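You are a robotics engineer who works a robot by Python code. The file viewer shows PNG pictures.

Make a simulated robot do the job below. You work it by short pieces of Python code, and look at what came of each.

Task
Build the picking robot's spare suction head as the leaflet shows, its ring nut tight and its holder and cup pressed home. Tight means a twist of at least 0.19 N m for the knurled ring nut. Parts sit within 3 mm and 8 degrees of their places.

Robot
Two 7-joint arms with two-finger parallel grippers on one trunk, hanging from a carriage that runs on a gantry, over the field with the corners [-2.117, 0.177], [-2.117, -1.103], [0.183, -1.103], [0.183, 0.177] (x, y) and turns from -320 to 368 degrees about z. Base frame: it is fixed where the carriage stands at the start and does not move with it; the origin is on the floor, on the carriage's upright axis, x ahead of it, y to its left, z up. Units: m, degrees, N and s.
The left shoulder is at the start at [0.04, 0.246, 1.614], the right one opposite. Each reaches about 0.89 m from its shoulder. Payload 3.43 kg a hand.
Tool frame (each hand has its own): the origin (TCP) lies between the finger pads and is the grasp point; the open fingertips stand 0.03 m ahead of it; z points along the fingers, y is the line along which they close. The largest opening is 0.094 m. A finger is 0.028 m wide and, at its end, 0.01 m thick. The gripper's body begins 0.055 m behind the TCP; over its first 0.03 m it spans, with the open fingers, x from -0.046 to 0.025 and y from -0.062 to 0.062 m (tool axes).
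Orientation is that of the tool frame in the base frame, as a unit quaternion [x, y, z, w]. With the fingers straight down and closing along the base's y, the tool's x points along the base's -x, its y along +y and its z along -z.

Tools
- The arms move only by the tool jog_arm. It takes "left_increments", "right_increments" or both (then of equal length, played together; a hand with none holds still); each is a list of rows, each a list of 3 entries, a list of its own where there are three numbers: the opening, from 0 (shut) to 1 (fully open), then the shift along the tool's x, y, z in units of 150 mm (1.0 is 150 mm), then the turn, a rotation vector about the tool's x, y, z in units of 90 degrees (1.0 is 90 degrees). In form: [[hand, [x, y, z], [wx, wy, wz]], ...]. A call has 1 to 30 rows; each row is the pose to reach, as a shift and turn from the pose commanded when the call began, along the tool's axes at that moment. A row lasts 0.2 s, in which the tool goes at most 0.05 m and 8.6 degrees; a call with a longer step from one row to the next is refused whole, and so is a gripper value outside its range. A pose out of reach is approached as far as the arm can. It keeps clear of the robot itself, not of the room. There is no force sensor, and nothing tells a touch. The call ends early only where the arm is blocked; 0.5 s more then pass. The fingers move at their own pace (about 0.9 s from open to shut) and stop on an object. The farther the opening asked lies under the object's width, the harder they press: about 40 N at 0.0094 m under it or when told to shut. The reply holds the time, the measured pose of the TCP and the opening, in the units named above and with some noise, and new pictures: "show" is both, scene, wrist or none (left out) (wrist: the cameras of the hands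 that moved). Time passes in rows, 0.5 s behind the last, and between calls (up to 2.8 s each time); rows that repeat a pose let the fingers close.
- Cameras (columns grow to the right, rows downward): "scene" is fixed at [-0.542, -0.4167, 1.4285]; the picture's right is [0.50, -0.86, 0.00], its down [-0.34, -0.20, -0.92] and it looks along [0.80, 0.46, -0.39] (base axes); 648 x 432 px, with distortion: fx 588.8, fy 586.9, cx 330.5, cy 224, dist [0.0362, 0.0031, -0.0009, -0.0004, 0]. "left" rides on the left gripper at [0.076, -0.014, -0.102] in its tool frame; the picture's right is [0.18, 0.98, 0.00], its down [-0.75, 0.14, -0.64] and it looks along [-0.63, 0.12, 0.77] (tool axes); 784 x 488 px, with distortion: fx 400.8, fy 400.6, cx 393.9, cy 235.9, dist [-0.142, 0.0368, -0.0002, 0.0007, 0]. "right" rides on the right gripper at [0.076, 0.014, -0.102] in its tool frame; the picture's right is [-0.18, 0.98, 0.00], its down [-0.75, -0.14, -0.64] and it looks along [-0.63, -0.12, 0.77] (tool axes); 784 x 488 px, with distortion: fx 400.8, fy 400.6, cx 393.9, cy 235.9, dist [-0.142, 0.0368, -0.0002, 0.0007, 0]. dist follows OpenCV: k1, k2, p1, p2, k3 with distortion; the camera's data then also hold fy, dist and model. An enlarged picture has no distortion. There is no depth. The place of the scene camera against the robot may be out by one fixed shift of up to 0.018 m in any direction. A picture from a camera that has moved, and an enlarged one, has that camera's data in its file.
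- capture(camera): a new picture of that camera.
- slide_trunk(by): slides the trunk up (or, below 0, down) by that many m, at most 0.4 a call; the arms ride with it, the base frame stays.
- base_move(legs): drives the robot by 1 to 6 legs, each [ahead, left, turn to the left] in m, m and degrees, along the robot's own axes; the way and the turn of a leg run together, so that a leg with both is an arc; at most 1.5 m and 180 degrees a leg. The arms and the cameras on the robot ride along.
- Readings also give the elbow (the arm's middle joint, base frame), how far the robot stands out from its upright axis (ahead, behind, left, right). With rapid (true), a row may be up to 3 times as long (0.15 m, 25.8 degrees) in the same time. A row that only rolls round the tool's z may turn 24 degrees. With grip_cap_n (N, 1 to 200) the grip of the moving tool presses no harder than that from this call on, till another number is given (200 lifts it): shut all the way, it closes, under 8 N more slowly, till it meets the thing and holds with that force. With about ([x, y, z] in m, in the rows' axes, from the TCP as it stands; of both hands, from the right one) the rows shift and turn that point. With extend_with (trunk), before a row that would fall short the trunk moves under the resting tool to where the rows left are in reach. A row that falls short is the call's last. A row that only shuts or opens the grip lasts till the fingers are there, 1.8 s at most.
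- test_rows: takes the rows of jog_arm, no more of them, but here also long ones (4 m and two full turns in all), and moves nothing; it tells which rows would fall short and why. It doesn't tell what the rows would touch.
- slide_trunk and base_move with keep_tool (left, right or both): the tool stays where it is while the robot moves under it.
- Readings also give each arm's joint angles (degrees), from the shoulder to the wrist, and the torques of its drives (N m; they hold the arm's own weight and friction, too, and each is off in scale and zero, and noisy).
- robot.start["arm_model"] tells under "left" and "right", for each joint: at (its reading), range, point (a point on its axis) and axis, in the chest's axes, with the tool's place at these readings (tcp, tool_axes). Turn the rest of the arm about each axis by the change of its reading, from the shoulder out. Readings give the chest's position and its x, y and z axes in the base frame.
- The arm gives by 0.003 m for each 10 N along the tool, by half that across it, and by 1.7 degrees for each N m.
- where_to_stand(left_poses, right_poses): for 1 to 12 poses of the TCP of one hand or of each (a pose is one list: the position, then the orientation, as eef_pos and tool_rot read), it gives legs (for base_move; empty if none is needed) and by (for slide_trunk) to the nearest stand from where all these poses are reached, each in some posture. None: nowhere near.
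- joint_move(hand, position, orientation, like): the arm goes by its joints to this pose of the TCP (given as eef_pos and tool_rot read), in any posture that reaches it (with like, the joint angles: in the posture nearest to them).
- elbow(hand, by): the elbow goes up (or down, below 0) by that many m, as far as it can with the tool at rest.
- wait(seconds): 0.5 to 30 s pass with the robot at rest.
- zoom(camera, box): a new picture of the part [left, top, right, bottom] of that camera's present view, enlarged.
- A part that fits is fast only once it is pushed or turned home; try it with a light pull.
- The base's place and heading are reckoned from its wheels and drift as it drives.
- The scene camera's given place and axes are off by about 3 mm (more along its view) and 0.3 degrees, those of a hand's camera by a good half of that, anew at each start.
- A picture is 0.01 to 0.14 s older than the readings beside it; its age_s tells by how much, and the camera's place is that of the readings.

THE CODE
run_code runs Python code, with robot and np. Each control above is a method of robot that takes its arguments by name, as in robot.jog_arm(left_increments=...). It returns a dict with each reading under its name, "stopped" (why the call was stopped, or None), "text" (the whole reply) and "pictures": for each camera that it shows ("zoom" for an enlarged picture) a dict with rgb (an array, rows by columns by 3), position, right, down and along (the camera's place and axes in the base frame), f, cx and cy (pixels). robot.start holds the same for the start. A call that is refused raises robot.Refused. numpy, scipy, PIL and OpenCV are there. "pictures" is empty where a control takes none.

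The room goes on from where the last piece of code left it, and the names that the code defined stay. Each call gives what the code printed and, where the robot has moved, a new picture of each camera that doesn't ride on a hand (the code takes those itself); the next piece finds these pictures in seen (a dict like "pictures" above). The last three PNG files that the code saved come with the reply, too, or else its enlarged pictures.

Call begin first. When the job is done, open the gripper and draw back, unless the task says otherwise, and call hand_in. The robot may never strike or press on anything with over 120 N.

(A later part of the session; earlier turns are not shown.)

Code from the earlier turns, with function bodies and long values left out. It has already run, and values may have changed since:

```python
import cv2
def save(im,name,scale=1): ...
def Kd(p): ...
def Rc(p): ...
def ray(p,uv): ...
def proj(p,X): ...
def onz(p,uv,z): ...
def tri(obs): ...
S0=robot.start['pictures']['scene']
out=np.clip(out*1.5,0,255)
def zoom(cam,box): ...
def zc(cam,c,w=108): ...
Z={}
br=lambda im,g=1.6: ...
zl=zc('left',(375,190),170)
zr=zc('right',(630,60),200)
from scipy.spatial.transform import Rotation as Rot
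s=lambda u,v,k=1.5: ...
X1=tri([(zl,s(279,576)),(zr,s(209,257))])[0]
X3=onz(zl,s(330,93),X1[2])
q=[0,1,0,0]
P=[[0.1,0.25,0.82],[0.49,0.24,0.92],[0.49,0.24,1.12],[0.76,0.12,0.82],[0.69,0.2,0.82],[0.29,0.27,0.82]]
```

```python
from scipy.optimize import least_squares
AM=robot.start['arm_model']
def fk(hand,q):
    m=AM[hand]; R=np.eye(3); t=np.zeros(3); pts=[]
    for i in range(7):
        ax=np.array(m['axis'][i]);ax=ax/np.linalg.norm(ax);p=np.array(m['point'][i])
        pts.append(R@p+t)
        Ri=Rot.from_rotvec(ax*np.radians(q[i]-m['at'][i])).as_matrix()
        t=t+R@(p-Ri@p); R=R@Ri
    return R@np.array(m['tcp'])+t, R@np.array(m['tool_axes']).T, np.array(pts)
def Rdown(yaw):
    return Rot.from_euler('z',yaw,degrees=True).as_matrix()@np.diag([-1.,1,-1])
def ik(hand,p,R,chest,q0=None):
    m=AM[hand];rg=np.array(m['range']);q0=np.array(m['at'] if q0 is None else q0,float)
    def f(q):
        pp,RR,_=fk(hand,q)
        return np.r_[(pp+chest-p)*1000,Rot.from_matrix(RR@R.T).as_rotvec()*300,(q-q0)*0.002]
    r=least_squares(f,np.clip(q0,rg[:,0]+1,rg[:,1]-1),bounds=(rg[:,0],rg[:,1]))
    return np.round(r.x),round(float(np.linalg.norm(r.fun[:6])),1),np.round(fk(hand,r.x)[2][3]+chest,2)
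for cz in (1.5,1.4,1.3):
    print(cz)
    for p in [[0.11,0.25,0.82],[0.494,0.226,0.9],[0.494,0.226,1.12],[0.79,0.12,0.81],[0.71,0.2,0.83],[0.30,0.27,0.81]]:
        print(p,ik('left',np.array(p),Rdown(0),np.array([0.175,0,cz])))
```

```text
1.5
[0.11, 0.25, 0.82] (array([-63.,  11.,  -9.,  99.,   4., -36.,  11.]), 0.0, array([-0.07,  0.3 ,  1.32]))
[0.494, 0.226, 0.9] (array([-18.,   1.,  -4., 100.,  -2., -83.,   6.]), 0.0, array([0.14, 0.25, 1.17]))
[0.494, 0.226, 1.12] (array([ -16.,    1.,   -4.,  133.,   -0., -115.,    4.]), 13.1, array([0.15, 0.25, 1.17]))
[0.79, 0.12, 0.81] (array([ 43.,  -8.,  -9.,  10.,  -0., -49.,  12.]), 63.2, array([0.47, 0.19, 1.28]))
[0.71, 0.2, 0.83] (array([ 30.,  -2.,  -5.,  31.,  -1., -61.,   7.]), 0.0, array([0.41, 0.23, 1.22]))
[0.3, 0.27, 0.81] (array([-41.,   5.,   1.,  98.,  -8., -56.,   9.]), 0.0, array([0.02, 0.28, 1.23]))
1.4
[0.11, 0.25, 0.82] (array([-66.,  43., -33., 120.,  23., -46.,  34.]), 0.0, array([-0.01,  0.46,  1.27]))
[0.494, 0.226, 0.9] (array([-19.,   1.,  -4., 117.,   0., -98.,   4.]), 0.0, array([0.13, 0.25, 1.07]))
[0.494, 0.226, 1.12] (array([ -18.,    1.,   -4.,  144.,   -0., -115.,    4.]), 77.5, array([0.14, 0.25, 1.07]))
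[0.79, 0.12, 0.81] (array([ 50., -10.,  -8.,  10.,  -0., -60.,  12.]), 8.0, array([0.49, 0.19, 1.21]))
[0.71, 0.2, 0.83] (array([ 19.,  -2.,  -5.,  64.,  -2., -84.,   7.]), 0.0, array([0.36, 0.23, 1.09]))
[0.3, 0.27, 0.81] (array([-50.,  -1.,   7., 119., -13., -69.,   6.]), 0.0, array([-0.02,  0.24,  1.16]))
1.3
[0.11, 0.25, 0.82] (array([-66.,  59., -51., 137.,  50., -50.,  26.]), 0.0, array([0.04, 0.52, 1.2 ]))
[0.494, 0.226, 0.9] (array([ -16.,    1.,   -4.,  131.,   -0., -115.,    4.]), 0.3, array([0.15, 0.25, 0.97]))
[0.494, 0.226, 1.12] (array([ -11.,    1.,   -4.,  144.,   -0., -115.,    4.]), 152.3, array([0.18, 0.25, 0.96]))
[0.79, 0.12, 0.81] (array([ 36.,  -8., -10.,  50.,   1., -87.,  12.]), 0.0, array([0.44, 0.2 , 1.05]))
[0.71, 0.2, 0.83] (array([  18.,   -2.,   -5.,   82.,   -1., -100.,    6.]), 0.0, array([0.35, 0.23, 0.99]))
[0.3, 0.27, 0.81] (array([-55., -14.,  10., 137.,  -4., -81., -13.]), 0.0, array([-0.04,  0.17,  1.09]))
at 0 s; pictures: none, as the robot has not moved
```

```python
ST={}   # last readings
CMD={}  # tracked commanded pose
GR={'left':1.0,'right':1.0}
def upd(r):
    for k,v in r.items():
        if k not in('pictures','text'): ST[k]=v
    return r
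def meas(h): return np.array(ST[h+'_eef_pos'],float),Rot.from_quat(ST[h+'_tool_rot']).as_matrix()
def sync(h=None):
    for hh in ([h] if h else ['left','right']): CMD[hh]=meas(hh)
r=upd(robot.base_move(legs=[[0.175,0,0]])); print(r['text'])
rs=[upd(robot.wait(seconds=0.5)) for i in range(6)]
for k in ['left_eef_pos','left_tool_rot','left_joint torques','left_joint angles','robot x, y, heading','chest position','left_grip_width']:
    A=np.array([x[k] for x in rs]);print(k,A.mean(0).round(4),A.std(0).round(4))
c=robot.capture(camera='left');print(c.keys())
```

```text
time: 3.5
left_eef_pos: [0.2918, 0.2095, 1.1748]
left_tool_rot: [0.0, 1.0, -0.001, 0.001]
left_grip_width: 0.0942
left_joint angles: [-31.3, 5.7, -9.0, 135.6, 0.6, -103.8, 10.1]
left_joint torques: [-0.02, 0.5, -0.66, 8.1, -0.06, -0.04, -0.05]
left_elbow: [-0.0608, 0.2713, 1.3095]
right_eef_pos: [0.5512, -0.0171, 1.1493]
right_tool_rot: [0.0, 1.0, 0.0, 0.0]
right_grip_width: 0.094
right_joint angles: [19.5, -9.3, -25.0, 78.1, 0.8, -99.7, 25.8]
right_joint torques: [15.11, -6.05, -0.94, 8.18, -0.28, -0.2, -0.02]
right_elbow: [0.2268, -0.1739, 1.3094]
trunk travel left (down, up): [-0.766, 0.015]
robot x, y, heading: [0.0511, -0.0009, 0.1]
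stands out: [0.553, 0.179, 0.333, 0.312]
chest position: [0.0497, -0.001, 1.6147]
chest axes: [[1.0, 0.0, 0.0], [0.0, 1.0, 0.0], [0.0, 0.0, 1.0]]
stopped in leg 1: the robot was blocked (the scanner: something stands in the base's way); the commanded pose is now the measured one
left_eef_pos [0.2918 0.2095 1.1748] [0. 0. 0.]
left_tool_rot [ 0.     1.    -0.001  0.001] [0. 0. 0. 0.]
left_joint torques [-0.04    0.5933 -0.5967  8.1067 -0.055  -0.0567 -0.0517] [0.0781 0.0986 0.0531 0.0989 0.0126 0.0125 0.0107]
left_joint angles [ -31.3    5.7   -9.   135.6    0.6 -103.8   10.1] [0. 0. 0. 0. 0. 0. 0.]
robot x, y, heading [ 0.0511 -0.0009  0.1   ] [0. 0. 0.]
chest position [ 4.9700e-02 -1.0000e-03  1.6147e+00] [0. 0. 0.]
left_grip_width 0.0942 0.0
dict_keys(['stopped', 'text', 'taken', 'pictures'])
at 7 s; pictures: scene
```

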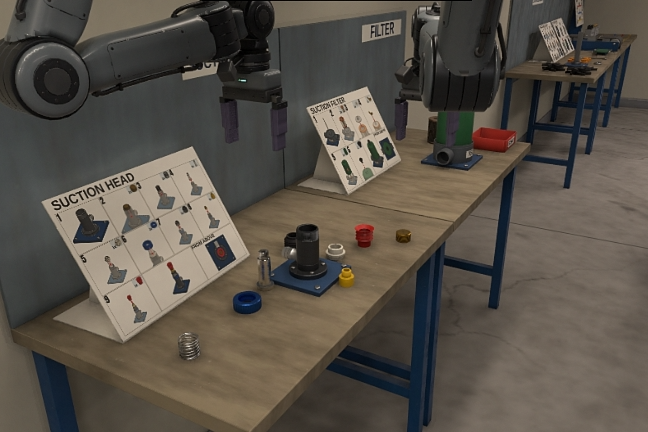

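```python
sync()
def rows_for(h,wps,g=None,v=0.04,w=8.0):
    """wps: list of (p,R) in base frame; returns rows"""
    p0,R0=CMD[h]; g=GR[h] if g is None else g
    rows=[];pa,Ra=p0,R0
    for pb,Rb in wps:
        rv=Rot.from_matrix(Ra.T@Rb).as_rotvec()
        n=max(1,int(np.ceil(max(np.linalg.norm(pb-pa)/v,np.degrees(np.linalg.norm(rv))/w)-1e-9)))
        for i in range(1,n+1):
            p=pa+(pb-pa)*i/n;R=Ra@Rot.from_rotvec(rv*i/n).as_matrix()
            rows.append((p,R))
        pa,Ra=pb,Rb
    return rows
def play(h,poses,g=None,**kw):
    g=GR[h] if g is None else g
    r=None
    for k in range(0,len(poses),30):
        p0,R0=CMD[h];ch=poses[k:k+30]
        rows=[[float(g),(R0.T@(p-p0)/0.15).tolist(),(Rot.from_matrix(R0.T@R).as_rotvec()/(np.pi/2)).tolist()] for p,R in ch]
        r=upd(robot.jog_arm(**{h+'_increments':rows},**kw))
        GR[h]=g
        extra=[l for l in r['text'].split('\n') if not any(l.startswith(x) for x in('time','left_','right_','trunk travel','robot x','stands out','chest'))]
        if extra: print('  >>',extra)
        if r['stopped']:
            print('STOPPED',r['stopped']); sync(h); return r
        CMD[h]=ch[-1]
    return r
def err(h):
    p,R=meas(h);pc,Rc_=CMD[h]
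    return np.round((p-pc)*1000,1),np.round(np.degrees(Rot.from_matrix(R@Rc_.T).as_rotvec()),2)
def go(h,p=None,R=None,g=None,v=0.04,w=8.0,hold=0,quiet=False,**kw):
    p=CMD[h][0] if p is None else np.array(p,float)
    R=CMD[h][1] if R is None else (Rdown(R) if np.isscalar(R) else R)
    ps=rows_for(h,[(p,R)],v=v,w=w);ps+=[ps[-1]]*hold
    r=play(h,ps,g,**kw)
    if not quiet: print(h,np.round(meas(h)[0],4),'err',*err(h),'w',ST[h+'_grip_width'],'q',ST[h+'_joint angles'])
    return r
def cap(c): return robot.capture(camera=c)['pictures'][c]
print(robot.test_rows(right_increments=[[1,[0,0,0],[0,-0.7,0]]])['text'])
Rr=Rot.from_euler('y',-60,degrees=True).as_matrix()@Rdown(0)
go('right',[0.5,-0.15,1.25],Rr)
save(cap('right')['rgb'],'r.png')
```

```text
every row is in reach
  >> ["right joints allow a turn about the tool's z of: [190.0, -200.0]"]
right [ 0.5013 -0.151   1.2513] err [ 1.3 -1.   1.3] [ 0.21 -0.   -0.14] w 0.094 q [49.0, 40.1, -112.2, 120.9, 82.4, -65.2, 27.0]
at 9 s; pictures: scene, r.png
```

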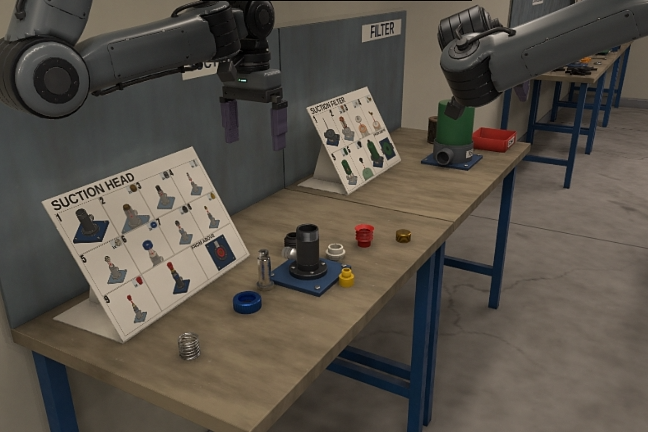

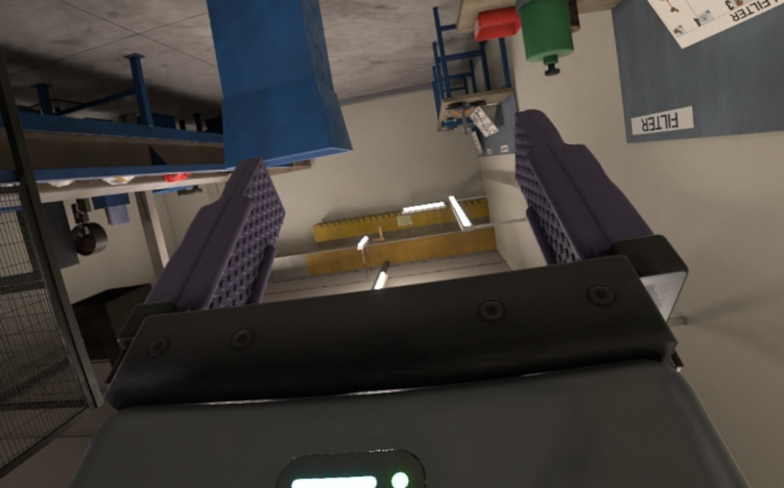

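```python
go('right',[0.5,-0.2,1.2],Rdown(0))
go('right',[0.5,-0.2,1.2],Rdown(120))
p=cap('right');save(p['rgb'],'r1.png')
Rr=Rot.from_euler('z',140,degrees=True).as_matrix()@Rot.from_euler('y',-45,degrees=True).as_matrix()@Rdown(0)
print(ik('right',np.array([0.42,-0.2,1.2]),Rr,np.array(ST['chest position']),ST['right_joint angles']))
for P in ([[0.79,0.12,0.81]],[[0.79,0.12,0.81],[0.79,0.12,0.95]],[[0.11,0.25,0.81]],[[0.494,0.226,0.9],[0.494,0.226,1.08]]):
    print(P,robot.where_to_stand(left_poses=[p+q for p in P])['text'])
```

```text
>> ["right hand out of reach, approached as far as the arm can: row 8 (row 8: the arm would meet the robot's body; short by 0.009 m and 8.0 degrees)", "right joints allow a turn about the tool's z of: [200.0, 0.0]"]
right [ 0.501  -0.1949  1.2062] err [1.  5.1 6.2] [ 0.   -7.34  0.  ] w 0.094 q [3.3, -9.1, 4.0, 110.6, -29.7, -108.0, 23.8]
  >> ["right hand out of reach, approached as far as the arm can: row 1 (row 1: the arm would meet the robot's body; short by 0.0 m and 8.0 degrees)", "right joints allow a turn about the tool's z of: [200.0, 0.0]"]
right [ 0.501  -0.1949  1.2062] err [1.  5.1 6.2] [   7.61   -4.56 -119.81] w 0.094 q [3.3, -9.1, 3.9, 110.6, -29.7, -108.0, 23.9]
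(array([   4.,  -19.,   19.,   93.,    0., -115., -151.]), 133.8, array([ 0.15, -0.14,  1.29]))
[[0.79, 0.12, 0.81]] legs: [[0.1324, -0.075, 0.0], [0.0, 0.0, -15.0]]
by: -0.4
[[0.79, 0.12, 0.81], [0.79, 0.12, 0.95]] legs: [[0.1324, -0.075, 0.0], [0.0, 0.0, -15.0]]
by: -0.4
[[0.11, 0.25, 0.81]] legs: []
by: -0.1
[[0.494, 0.226, 0.9], [0.494, 0.226, 1.08]] legs: []
by: -0.2
at 12 s; pictures: scene, r1.png
```

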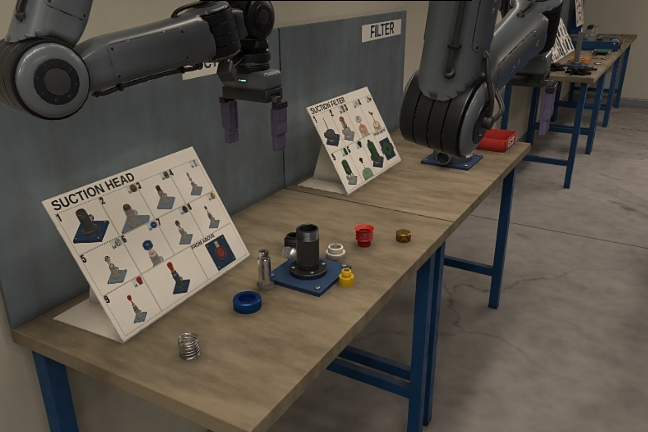

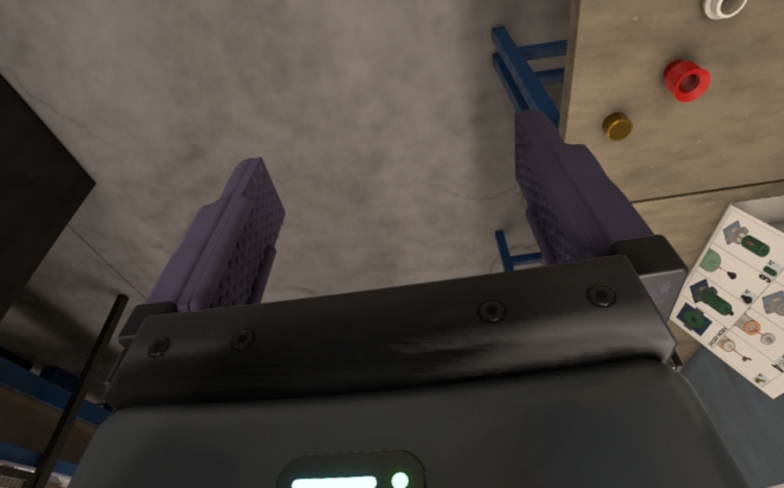

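```python
def play(h,poses,g=None,**kw):
    g=GR[h] if g is None else g
    r=None
    for k in range(0,len(poses),30):
        p0,R0=CMD[h];ch=poses[k:k+30]
        rows=[[float(g),(R0.T@(p-p0)/0.15).tolist(),(Rot.from_matrix(R0.T@R).as_rotvec()/(np.pi/2)).tolist()] for p,R in ch]
        r=upd(robot.jog_arm(**{h+'_increments':rows},**kw))
        GR[h]=g
        extra=[l for l in r['text'].split('\n') if not any(l.startswith(x) for x in('time','left_','right_','trunk travel','robot x','stands out','chest')) and 'joints allow' not in l]
        if extra: print('  >>',extra)
        if r['stopped'] or any('out of reach' in l for l in extra):
            sync(h); raise RuntimeError('stopped: %s %s'%(r['stopped'],extra))
        CMD[h]=ch[-1]
    return r
sync()
go('right',[0.52,-0.2,1.14],Rdown(0))
r=upd(robot.base_move(legs=[[0,-0.075,0],[0.125,0,0]])); print(r['text'])
sync()
```

```text
right [ 0.5193 -0.1992  1.1404] err [-0.7  0.8  0.4] [ 0.11 -0.11 -0.  ] w 0.094 q [7.8, -5.9, 3.8, 94.7, -28.0, -103.6, 24.3]
time: 14.9
left_eef_pos: [0.4168, 0.1353, 1.1737]
left_tool_rot: [0.0, 1.0, -0.001, 0.001]
left_grip_width: 0.0942
left_joint angles: [-31.3, 5.7, -9.0, 135.6, 0.6, -103.9, 10.1]
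left_joint torques: [0.01, 1.02, -0.58, 8.12, -0.1, -0.02, -0.05]
left_elbow: [0.0646, 0.2014, 1.3086]
right_eef_pos: [0.6438, -0.2725, 1.1407]
right_tool_rot: [-0.001, 1.0, 0.001, 0.002]
right_grip_width: 0.094
right_joint angles: [7.7, -6.0, 3.8, 94.8, -28.0, -103.6, 24.3]
right_joint torques: [12.72, -0.34, -1.99, 8.06, -0.29, -0.17, 0.0]
right_elbow: [0.29, -0.2854, 1.2834]
trunk travel left (down, up): [-0.766, 0.015]
robot x, y, heading: [0.1715, -0.0752, 0.3]
stands out: [0.519, 0.178, 0.333, 0.309]
chest position: [0.1743, -0.073, 1.6131]
chest axes: [[1.0, 0.0, 0.0002], [0.0, 1.0, 0.0], [-0.0002, 0.0, 1.0]]
at 15 s; pictures: scene
```

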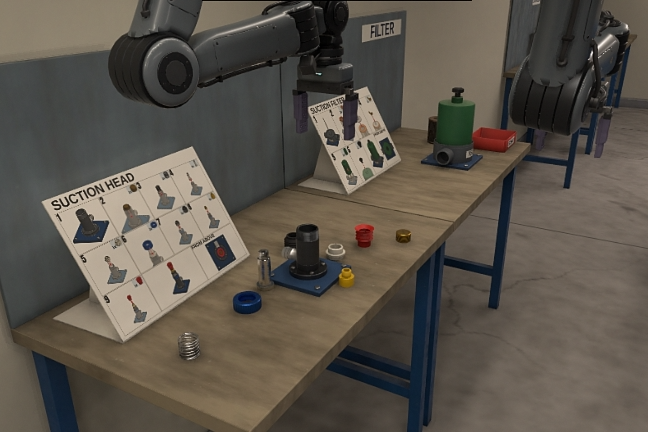

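```python
def trunk(by):
    r=upd(robot.slide_trunk(by=by))
    if r['stopped']: print(r['text'])
    for h in CMD: CMD[h]=(CMD[h][0]+[0,0,by],CMD[h][1])
    print('chest',ST['chest position'],err('left'),err('right'))
trunk(-0.07)
B=np.array([0.494,0.226,0.885])
LAST={}
def campose(h):
    p=cap(h);LAST[h]=p;return p
def zat(cam,X,w):
    p=S0 if cam=='scene' else campose(cam)
    z=zc(cam,proj(p,X),w)
    z['cam']=cam
    if cam!='scene':
        z['meas']=meas(cam);z['cmd']=CMD[cam];z['full']=p
    return z
CAL=[]
for yaw in (0,60,120,0,-60,-120,-150):
    d=np.array([np.cos(np.radians(yaw)),np.sin(np.radians(yaw)),0])
    go('left',np.r_[(B-0.05*d)[:2],1.01],yaw,hold=2)
    CAL.append(zat('left',B-[0,0,0.05],330))
save(np.vstack([np.hstack([CAL[i]['rgb'] for i in r]) for r in ((0,1),(2,4),(5,6))]),'cal.png')
```

```text
chest [0.175, -0.0735, 1.5433] (array([1.9, 0.3, 1.8]), array([0., 0., 0.])) (array([ 0.4, -0.2,  1.5]), array([ 0.  ,  0.  , -0.11]))
left [0.4444 0.2269 1.0109] err [0.4 0.9 0.9] [-0.23 -0.11 -0.11] w 0.0942 q [-26.3, -5.8, 11.4, 117.7, 2.2, -90.9, -15.0]
left [0.47   0.1835 1.012 ] err [1.  0.8 2. ] [0.2  0.11 0.36] w 0.0942 q [-22.1, 4.5, -7.2, 114.5, 29.4, -92.6, 39.2]
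left [0.5202 0.1832 1.0103] err [1.2 0.5 0.3] [-0.04  0.16  0.1 ] w 0.0942 q [-10.4, 7.6, -13.9, 105.5, 52.7, -96.1, 82.5]
left [0.4453 0.2265 1.0117] err [1.3 0.5 1.7] [0.23 0.   0.11] w 0.0942 q [-26.5, -5.3, 10.9, 117.8, 2.0, -90.7, -14.0]
left [0.4702 0.2689 1.0116] err [ 1.2 -0.4  1.6] [ 0.11  0.2  -0.16] w 0.0942 q [-17.0, -10.3, 27.1, 112.7, -24.4, -93.2, -64.6]
left [0.5222 0.2697 1.0106] err [3.2 0.4 0.6] [0.28 0.43 0.  ] w 0.0942 q [-6.1, -8.6, 31.5, 103.6, -47.8, -96.1, -104.7]
left [0.5373 0.2528 1.0119] err [-0.   1.8  1.9] [ 0.19  0.17 -0.09] w 0.0942 q [-2.6, -8.5, 31.2, 100.2, -59.4, -97.0, -122.8]
at 31 s; pictures: scene, cal.png
```

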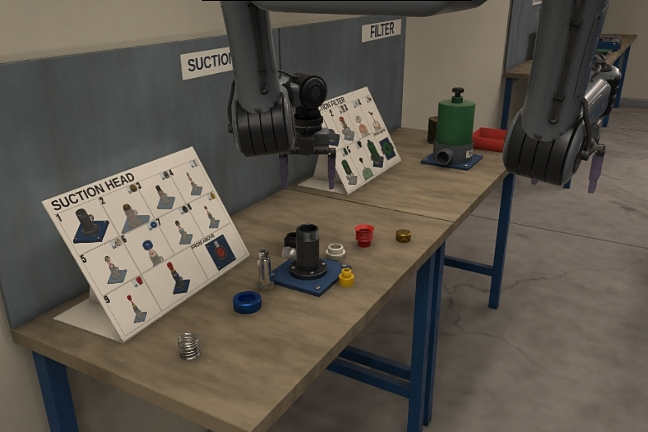

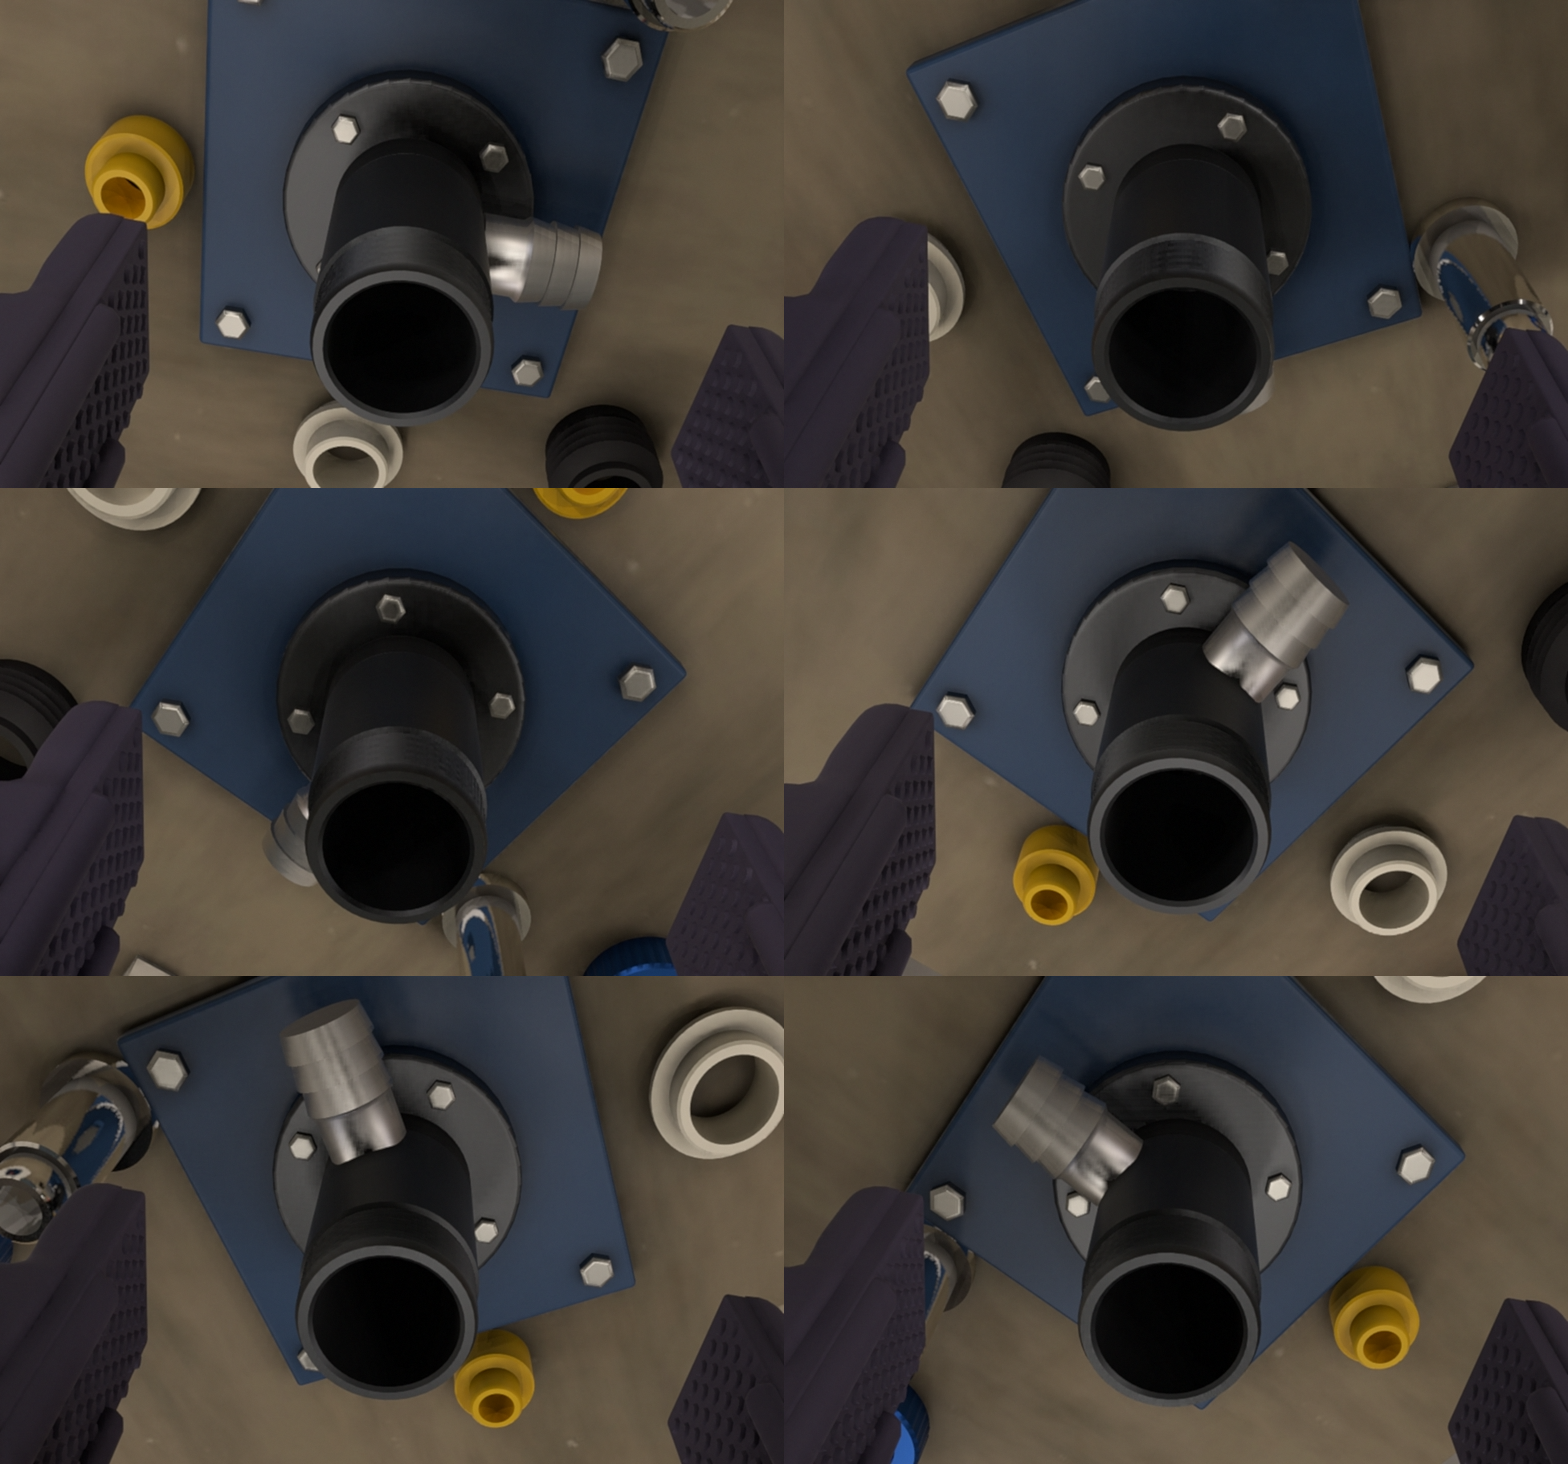

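```python
from scipy.ndimage import map_coordinates,gaussian_filter,gaussian_filter1d
def circ(c,r,th): return np.c_[c[0]+r*np.cos(th),c[1]+r*np.sin(th),np.full(len(th),c[2])]
def edges(p,c,r,pol=0,sr=8,th=None,minG=1.0,ch=None):
    """edge points near the projected circle; pol=+1: brighter outward"""
    th=np.linspace(0,2*np.pi,90,endpoint=False) if th is None else th
    uv=proj(p,circ(c,r,th));t=proj(p,circ(c,r,th+0.01))-uv
    n=np.c_[t[:,1],-t[:,0]];n/=np.linalg.norm(n,axis=1)[:,None]
    n*=np.sign(((uv-proj(p,np.array(c)))*n).sum(1))[:,None]
    im=p['rgb'].astype(float); im=im.mean(2) if ch is None else im@np.array(ch,float)
    im=gaussian_filter(im,0.8)
    ss=np.arange(-sr,sr+.01,0.25)
    P=uv[:,None]+ss[None,:,None]*n[:,None]
    v=map_coordinates(im,[P[...,1],P[...,0]],order=1,mode='nearest')
    g=gaussian_filter1d(v,2,axis=1,order=1)*4
    g=np.abs(g) if pol==0 else g*pol
    k=g.argmax(1);ok=(g.max(1)>minG)&(k>0)&(k<len(ss)-1)
    H,W=im.shape;ok&=(uv[:,0]>3)&(uv[:,0]<W-4)&(uv[:,1]>3)&(uv[:,1]<H-4)
    return (uv+ss[k][:,None]*n)[ok]
def cres(p,pts,c,r):
    X=onz(p,pts,c[2]);return (np.hypot(X[:,0]-c[0],X[:,1]-c[1])-r)*1000
def fit1(p,c,r,pol=0,srs=(14,6,3),fixr=False,**kw):
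    c=np.array(c,float)
    for sr in srs:
        pts=edges(p,c,r,pol,sr,**kw)
        f=lambda x:cres(p,pts,[x[0],x[1],c[2]],r if fixr else x[2])
        o=least_squares(f,[c[0],c[1],r],loss='cauchy',f_scale=0.15,x_scale=0.001)
        c[:2]=o.x[:2]
        if not fixr:r=o.x[2]
    good=np.abs(o.fun)<0.3
    return c,r,pts[good],round(good.sum()/90,2)
cen=[(402,346),(399,352),(397,356),None,(395,349),(388,342),(386,340)];cen[3]=cen[0]
X,e=tri([(p,uv) for p,uv in zip(CAL,cen)]);print(X,e)
BP=[]
for p,uv in zip(CAL,cen):
    c,r,pts,fr=fit1(p,onz(p,uv,X[2]),0.0195,pol=1);BP.append(pts);print(c.round(4),round(r,4),fr)
# nominal hand-eye from readings
HE={}
for p in CAL:
    pm,Rm=p['meas'];print((Rm.T@(p['position']-pm)).round(4),(Rc(p)@Rm).round(4).ravel())
```

```text
[0.49330642 0.22795615 0.89345823] [array([-3.9,  1.3]), array([-3.8,  0.5]), array([-9.1, -2. ]), array([-4.5,  0.7]), array([-1.4, -7.6]), array([-5. , -0.1]), array([-2. ,  5.5])]
[0.4939 0.2289 0.8935] 0.0212 0.77
[0.4928 0.2292 0.8935] 0.0212 0.83
[0.4901 0.2285 0.8935] 0.0209 0.87
[0.4957 0.2288 0.8935] 0.0222 1.0
[0.4958 0.2253 0.8935] 0.0221 1.0
[0.4935 0.2259 0.8935] 0.0212 0.79
[0.4902 0.2251 0.8935] 0.0223 1.0
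[ 0.0762 -0.0145 -0.1019] [ 0.1847  0.9828 -0.004  -0.7543  0.1391 -0.6418 -0.63    0.1215  0.7669]
[ 0.0764 -0.0147 -0.1013] [ 0.1827  0.9832 -0.0012 -0.7531  0.1391 -0.6429 -0.6319  0.1183  0.7659]
[ 0.0754 -0.0138 -0.102 ] [ 0.1818  0.9833 -0.0021 -0.7534  0.138  -0.6429 -0.6318  0.1184  0.7659]
[ 0.0764 -0.014  -0.1013] [ 0.1816  0.9834  0.0015 -0.7533  0.1402 -0.6425 -0.6321  0.1156  0.7662]
[ 0.0753 -0.0136 -0.1008] [ 0.1849  0.9828 -0.0025 -0.753   0.14   -0.6429 -0.6314  0.1208  0.766 ]
[ 0.0759 -0.015  -0.1033] [ 0.1834  0.983  -0.001  -0.7539  0.1401 -0.6418 -0.6307  0.1185  0.7668]
[ 0.0755 -0.0135 -0.1015] [ 0.1818  0.9834 -0.0024 -0.7542  0.138  -0.642  -0.631   0.1185  0.7667]
at 31 s; pictures: none, as the robot has not moved
```

```python
for p in CAL:
    pm,Rm=p['cmd'];print((p['position']-pm-Rm@np.array([0.076,-0.014,-0.102])).round(4),(Rc(p)@Rm).round(4).ravel())
for i in range(3):
    p=cap('left');print(p['position'],p['along'],p['age_s'])
BP=[]
for p,uv in zip(CAL,cen):
    c,r,pts,fr=fit1(p,onz(p,uv,X[2]),0.0218,pol=1,srs=(9,5,3));BP.append(pts);print(c.round(4),round(r,4),fr)
def draw(p,circles=(),pts=None,k=1,g=1.5):
    im=np.clip(p['rgb']*float(g),0,255).astype('uint8')
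    im=cv2.resize(im,None,fx=k,fy=k,interpolation=cv2.INTER_CUBIC)
    for c,r in circles:
        uv=(proj(p,circ(c,r,np.linspace(0,2*np.pi,72,endpoint=False)))+.5)*k-.5
        for u in uv: cv2.circle(im,(int(u[0]*8),int(u[1]*8)),8,(0,255,0),-1,cv2.LINE_AA,3)
    if pts is not None:
        for u in (np.array(pts)+.5)*k-.5: cv2.circle(im,(int(u[0]*8),int(u[1]*8)),8,(255,0,255),-1,cv2.LINE_AA,3)
    return im
save(np.vstack([np.hstack([draw(CAL[i],pts=BP[i],k=2,g=2.5)[500:930,550:1050] for i in r]) for r in ((0,1,2),(4,5,6))]),'cal.png')
```

```text
[0.     0.001  0.0007] [ 1.827e-01  9.832e-01  3.000e-04 -7.533e-01  1.402e-01 -6.427e-01
 -6.318e-01  1.172e-01  7.661e-01]
[ 0.0021 -0.0004  0.0011] [ 0.1888  0.9821 -0.0042 -0.7509  0.1415 -0.6449 -0.6327  0.1249  0.7642]
[0.0011 0.0011 0.0002] [ 0.1835  0.9829 -0.0047 -0.7527  0.1376 -0.6438 -0.6322  0.1216  0.7651]
[ 0.0009 -0.0001  0.0009] [ 0.1836  0.983  -0.0024 -0.753   0.1391 -0.6431 -0.6319  0.1199  0.7657]
[ 0.0024 -0.0009  0.0007] [ 0.1821  0.9833 -0.0012 -0.7557  0.1392 -0.64   -0.629   0.1175  0.7684]
[0.003  0.0003 0.0021] [ 0.1835  0.983   0.0077 -0.7542  0.1459 -0.6401 -0.6303  0.1117  0.7682]
[0.0002 0.0007 0.0014] [ 0.1802  0.9837  0.0021 -0.7539  0.1396 -0.6421 -0.6319  0.1141  0.7666]
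[0.5963 0.3018 1.1134] [-0.4902 -0.4148 -0.7666] 0.048
[0.5963 0.3018 1.1134] [-0.4902 -0.4148 -0.7666] 0.048
[0.5963 0.3018 1.1134] [-0.4902 -0.4148 -0.7666] 0.048
[0.495  0.2292 0.8935] 0.0222 1.0
[0.4928 0.2292 0.8935] 0.0211 0.83
[0.4901 0.2285 0.8935] 0.0209 0.87
[0.4957 0.2288 0.8935] 0.0222 1.0
[0.4958 0.2253 0.8935] 0.0221 1.0
[0.4935 0.2259 0.8935] 0.0212 0.79
[0.4936 0.226  0.8935] 0.0235 0.44
at 31 s; pictures: cal.png
```

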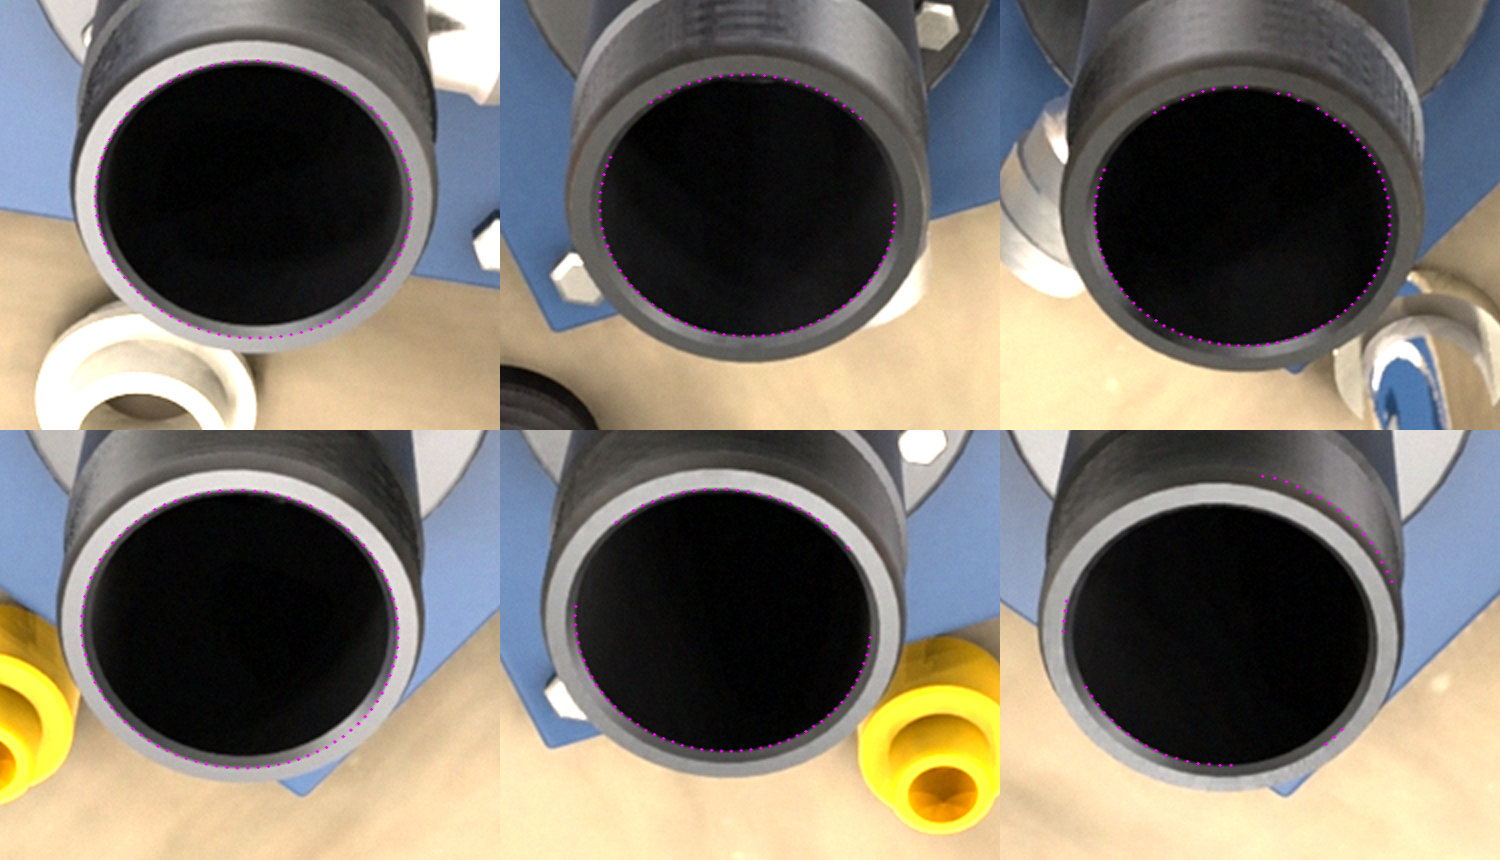

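```python
# bolt seeds (order: plate --,-+,+-,++ ; flange --,-+,+-,++)
seed={0:{1:(623,59),2:(232,324),3:(527,372),4:(345,129),5:(495,157)},
1:{2:(173,100),1:(601,302),4:(449,126),6:(308,176),5:(493,262)},
2:{3:(170,230),0:(638,195),6:(391,120),7:(301,233),4:(503,217)},
4:{0:(172,222),3:(640,188),5:(390,111),4:(302,225),7:(503,209)},
5:{1:(168,95),2:(596,296),7:(441,120),5:(302,171),6:(486,254)},
6:{1:(162,227),2:(631,189),7:(382,114),5:(293,229),6:(494,211)}}
PB=np.array([tri([(CAL[i],seed[i][k]) for i in seed if k in seed[i]])[0] if sum(k in seed[i] for i in seed)>1 else [0.433,0.166,0.791] for k in range(8)]);print(PB.round(4))
def hexfit(p,X,r):
    # hexagon top face: fit centre by edges (circle of mean radius)
    c,rr,pts,fr=fit1(p,X,r,pol=-1,srs=(6,4))
    pts=edges(p,c,rr,-1,3.5)
    o=least_squares(lambda x:cres(p,pts,[x[0],x[1],X[2]],x[2]),[c[0],c[1],rr],loss='soft_l1',f_scale=0.4,x_scale=0.001)
    return proj(p,np.r_[o.x[:2],X[2]]),o.x[2]
OB={}
tiles=[]
for i in seed:
    row=[]
    for k,uv in seed[i].items():
        u,rr=hexfit(CAL[i],onz(CAL[i],uv,PB[k][2]),0.0056 if k<4 else 0.0042);OB[i,k]=u
        im=draw(CAL[i],pts=[u],k=4);x,y=int(uv[0]*4),int(uv[1]*4);row.append(im[y-100:y+100,x-100:x+100])
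    tiles.append(np.hstack(row))
save(np.vstack(tiles),'cal.png')
```

```text
[[0.4315 0.1662 0.7918]
 [0.4309 0.2895 0.7904]
 [0.5546 0.166  0.7898]
 [0.5536 0.2887 0.792 ]
 [0.4665 0.2018 0.8024]
 [0.467  0.2534 0.8021]
 [0.5183 0.2015 0.8007]
 [0.5187 0.2531 0.8024]]
at 31 s; pictures: cal.png
```

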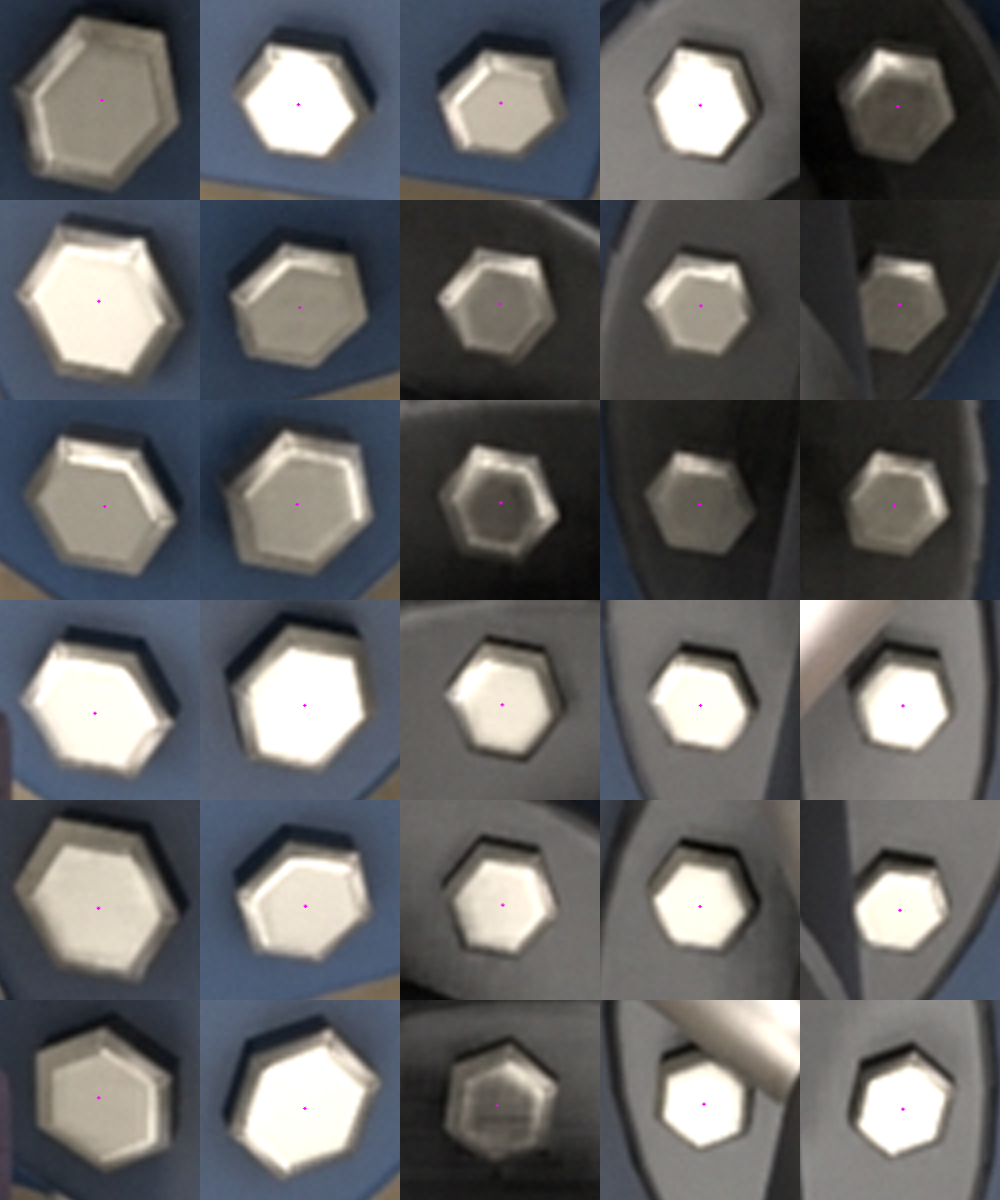

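```python
def nomHE(h):
    sg=1 if h=='left' else -1
    M=np.array([[0.183*sg,0.9831,-0.0012*sg],[-0.7535,0.1392*sg,-0.6425],[-0.6315,0.1185*sg,0.7663]])
    U,_,Vt=np.linalg.svd(M);return np.array([0.076,-0.014*sg,-0.102]),U@Vt
def withpose(p,pos,M):
    q=dict(p);q['position']=pos;q['right'],q['down'],q['along']=M;return q
def toolfromcam(p,h):
    t,M=nomHE(h);R=Rc(p).T@M;U,_,Vt=np.linalg.svd(R);R=U@Vt;return p['position']-R@t,R
def camfromtool(p,h,pose,he=np.zeros(6)):
    t,M=nomHE(h);pp,R=pose
    return withpose(p,pp+R@(t+he[:3]),M@Rot.from_rotvec(he[3:]).as_matrix().T@R.T)
c,r,BP[6],fr=fit1(CAL[6],[0.4902,0.2251,0.8935],0.0223,pol=1,srs=(3,3))
kind={0:0,1:1,2:1,4:0,5:1,6:0}
views=list(seed)
def bolts(x):
    cx,cy,a,s1,z1,s2,z2=x
    Rz=Rot.from_euler('z',a).as_matrix()
    return np.array([np.array([cx,cy,0])+Rz@np.array([i*s,j*s,0])+[0,0,z] for s,z in((s1,z1),(s2,z2)) for i in(-1,1) for j in(-1,1)])
def BA(src,sp=0.0006,sr=np.radians(0.15)):
    def f(x):
        he=x[:6];Pb=bolts(x[6:13]);zt,r0,r1=x[13:16];res=[he[:3]/0.002,he[3:]/np.radians(0.2)]
        for n,i in enumerate(views):
            d=x[16+6*n:22+6*n];pp,R=src(CAL[i])
            p=camfromtool(CAL[i],'left',(pp+d[:3],Rot.from_rotvec(d[3:]).as_matrix()@R),he)
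            res+=[d[:3]/sp,d[3:]/sr]
            for k in seed[i]: res.append((proj(p,Pb[k])-OB[i,k])/0.6)
            res.append(cres(p,BP[i],[x[6],x[7],zt-0.0012*kind[i]],[r0,r1][kind[i]])/0.5)
        return np.concatenate(res)
    x0=np.r_[np.zeros(6),0.493,0.227,0,0.0615,0.791,0.026,0.802,0.893,0.0222,0.021,np.zeros(6*len(views))]
    o=least_squares(f,x0,x_scale=0.001);x=o.x
    print('cost',round(o.cost,1),'he',(x[:3]*1000).round(2),np.degrees(x[3:6]).round(2),x[6:16].round(4))
    D=x[16:].reshape(-1,6);print(np.c_[D[:,:3]*1000,np.degrees(D[:,3:])].round(2));return x
np.set_printoptions(suppress=True,linewidth=160)
xa=BA(lambda p:toolfromcam(p,'left'));xb=BA(lambda p:p['cmd']);xc=BA(lambda p:p['meas'])
```

```text
cost 39.1 he [-0.75 -1.13  0.06] [-0.06 -0.04  0.02] [ 0.4927  0.2276 -0.0014  0.0611  0.7938  0.0256  0.8048  0.8996  0.0216  0.0206]
[[ 0.35 -0.18 -0.3  -0.   -0.09  0.03]
 [-0.13  0.91 -0.52  0.03 -0.02  0.07]
 [ 0.74 -0.46  1.13  0.07 -0.04 -0.01]
 [-0.71  0.73  0.54  0.1   0.01 -0.  ]
 [-0.7  -0.82 -0.12  0.06 -0.04 -0.13]
 [ 0.45 -0.17 -0.72 -0.08 -0.02  0.04]]
cost 42.0 he [-0.93 -0.99 -0.05] [ 0.01 -0.01  0.02] [ 0.4918  0.2269 -0.0019  0.0612  0.7925  0.0256  0.8036  0.8985  0.0216  0.0206]
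[[-0.61 -0.05 -0.6  -0.02 -0.09  0.  ]
 [ 0.16  0.65 -0.39  0.21  0.1   0.27]
 [ 0.47 -0.37  0.55 -0.    0.18 -0.01]
 [ 0.09 -0.09  0.35  0.18  0.01 -0.05]
 [ 0.3  -0.58  0.43  0.35  0.2  -0.1 ]
 [-0.41  0.44 -0.34  0.02  0.07 -0.12]]
cost 42.2 he [-0.73 -1.28  0.08] [-0.1  -0.03  0.02] [ 0.4928  0.2277 -0.0017  0.0612  0.7936  0.0256  0.8046  0.8995  0.0216  0.0206]
[[-0.12 -0.08 -0.28  0.08 -0.02  0.1 ]
 [ 0.3   0.31 -0.99  0.02 -0.08  0.03]
 [ 0.41 -0.1   1.33  0.1  -0.01 -0.07]
 [ 0.11  0.87 -0.11  0.07 -0.06  0.08]
 [-1.38 -0.42  0.96  0.15  0.01 -0.14]
 [ 0.68 -0.57 -0.92 -0.1  -0.04 -0.01]]
at 31 s; pictures: none, as the robot has not moved
```

```python
HEc={'left':np.array([-0.0008,-0.0011,0,0,0,0]),'right':np.zeros(6)}
B=np.array([0.4927,0.2276,0.899])
def obs_pose(az,dist,z,pitch=45,tgt=None):
    tgt=B if tgt is None else tgt
    d=np.array([np.cos(np.radians(az)),np.sin(np.radians(az)),0])
    R=Rot.from_euler('z',az+7,degrees=True).as_matrix()@Rot.from_euler('y',-pitch,degrees=True).as_matrix()@Rdown(0)
    cam=np.r_[(tgt-dist*d)[:2],z]
    return cam-R@np.array([0.076,0.014,-0.102]),R
ch=np.array(ST['chest position'])
for az in (80,90,105,120):
  for z in (0.92,1.0):
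    p,R=obs_pose(az,0.3,z)
    print(az,z,p.round(3),ik('right',p,R,ch,ST['right_joint angles']))
def test(h,p,R):
    p0,R0=CMD[h];R=Rdown(R) if np.isscalar(R) else R
    return robot.test_rows(**{h+'_increments':[[GR[h],(R0.T@(np.array(p)-p0)/0.15).tolist(),(Rot.from_matrix(R0.T@R).as_rotvec()/(np.pi/2)).tolist()]]})['text']
print(test('right',*obs_pose(90,0.3,0.98)))
```

```text
80 0.92 [0.461 0.057 0.902] (array([ -5.,  -7., -24.,  65., -39., -35., -34.]), 0.0, array([ 0.22, -0.26,  1.21]))
80 1.0 [0.461 0.057 0.982] (array([-10.,  -6., -24.,  84., -47., -46., -22.]), 0.0, array([ 0.19, -0.27,  1.21]))
90 0.92 [0.491 0.054 0.902] (array([  4., -11., -16.,  53., -48., -40., -42.]), 0.0, array([ 0.27, -0.25,  1.22]))
90 1.0 [0.491 0.054 0.982] (array([ -1., -12., -14.,  73., -61., -52., -27.]), 0.0, array([ 0.24, -0.24,  1.21]))
105 0.92 [0.536 0.06  0.902] (array([ 22., -19.,   5.,  26., -42., -54., -73.]), 0.0, array([ 0.36, -0.21,  1.26]))
105 1.0 [0.536 0.06  0.982] (array([ 15., -19.,  -2.,  50., -68., -62., -42.]), 0.0, array([ 0.33, -0.21,  1.24]))
120 0.92 [0.578 0.077 0.902] (array([  38.,  -23.,   23.,    4.,   -9.,  -62., -117.]), 28.7, array([ 0.43, -0.2 ,  1.31]))
120 1.0 [0.578 0.077 0.982] (array([ 34., -23.,  12.,  20., -44., -71., -78.]), 0.0, array([ 0.42, -0.19,  1.3 ]))
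right hand would fall short: row 1 (row 1: the arm would meet the robot's body; short by 0.281 m and 77.0 degrees; another posture of the arm reaches the last pose; with extend_with the robot looks for a place from which the rows are in reach)
at 31 s; pictures: scene
```

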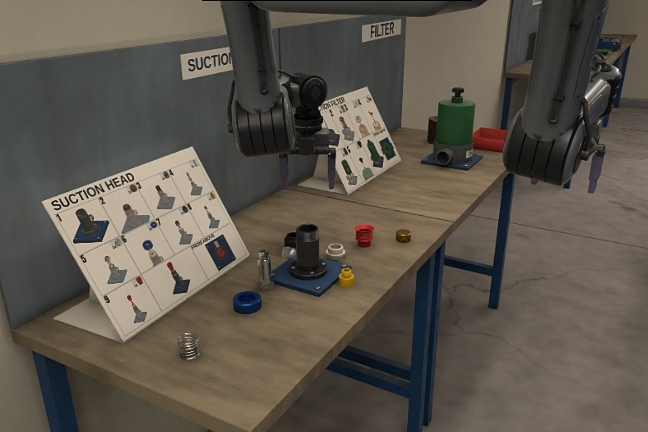

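```python
go('left',[0.44,0.227,1.03],0)
go('right',[0.55,-0.2,1.0],Rdown(0))
p,R=obs_pose(90,0.3,0.98)
print(test('right',p-[0,0.1,0],R))
go('right',p-[0,0.1,0],R)
go('right',p,R,hold=1)
pr=campose('right');save(pr['rgb'][::-1,::-1],'r.png')
```

```text
left [0.4406 0.2266 1.0308] err [ 0.6 -0.4  0.8] [-0.11  0.11  0.  ] w 0.0942 q [-26.8, -7.2, 13.3, 121.4, -3.0, -93.8, -12.2]
right [ 0.5498 -0.1987  0.9997] err [-0.2  1.3 -0.3] [-0.11 -0.23  0.  ] w 0.094 q [-5.7, 0.2, -13.5, 98.4, -24.8, -92.8, 38.2]
every row is in reach
right [ 0.4907 -0.0464  0.9624] err [-0.6 -0.6  0.8] [-0.19 -0.   -0.24] w 0.094 q [-0.7, 1.3, -14.1, 77.0, -70.4, -40.8, -18.3]
right [0.4913 0.0524 0.9622] err [ 0.  -1.8  0.6] [-0.21  0.23  0.03] w 0.094 q [2.4, -6.4, -23.1, 69.5, -57.0, -43.0, -22.5]
at 41 s; pictures: scene, r.png
```

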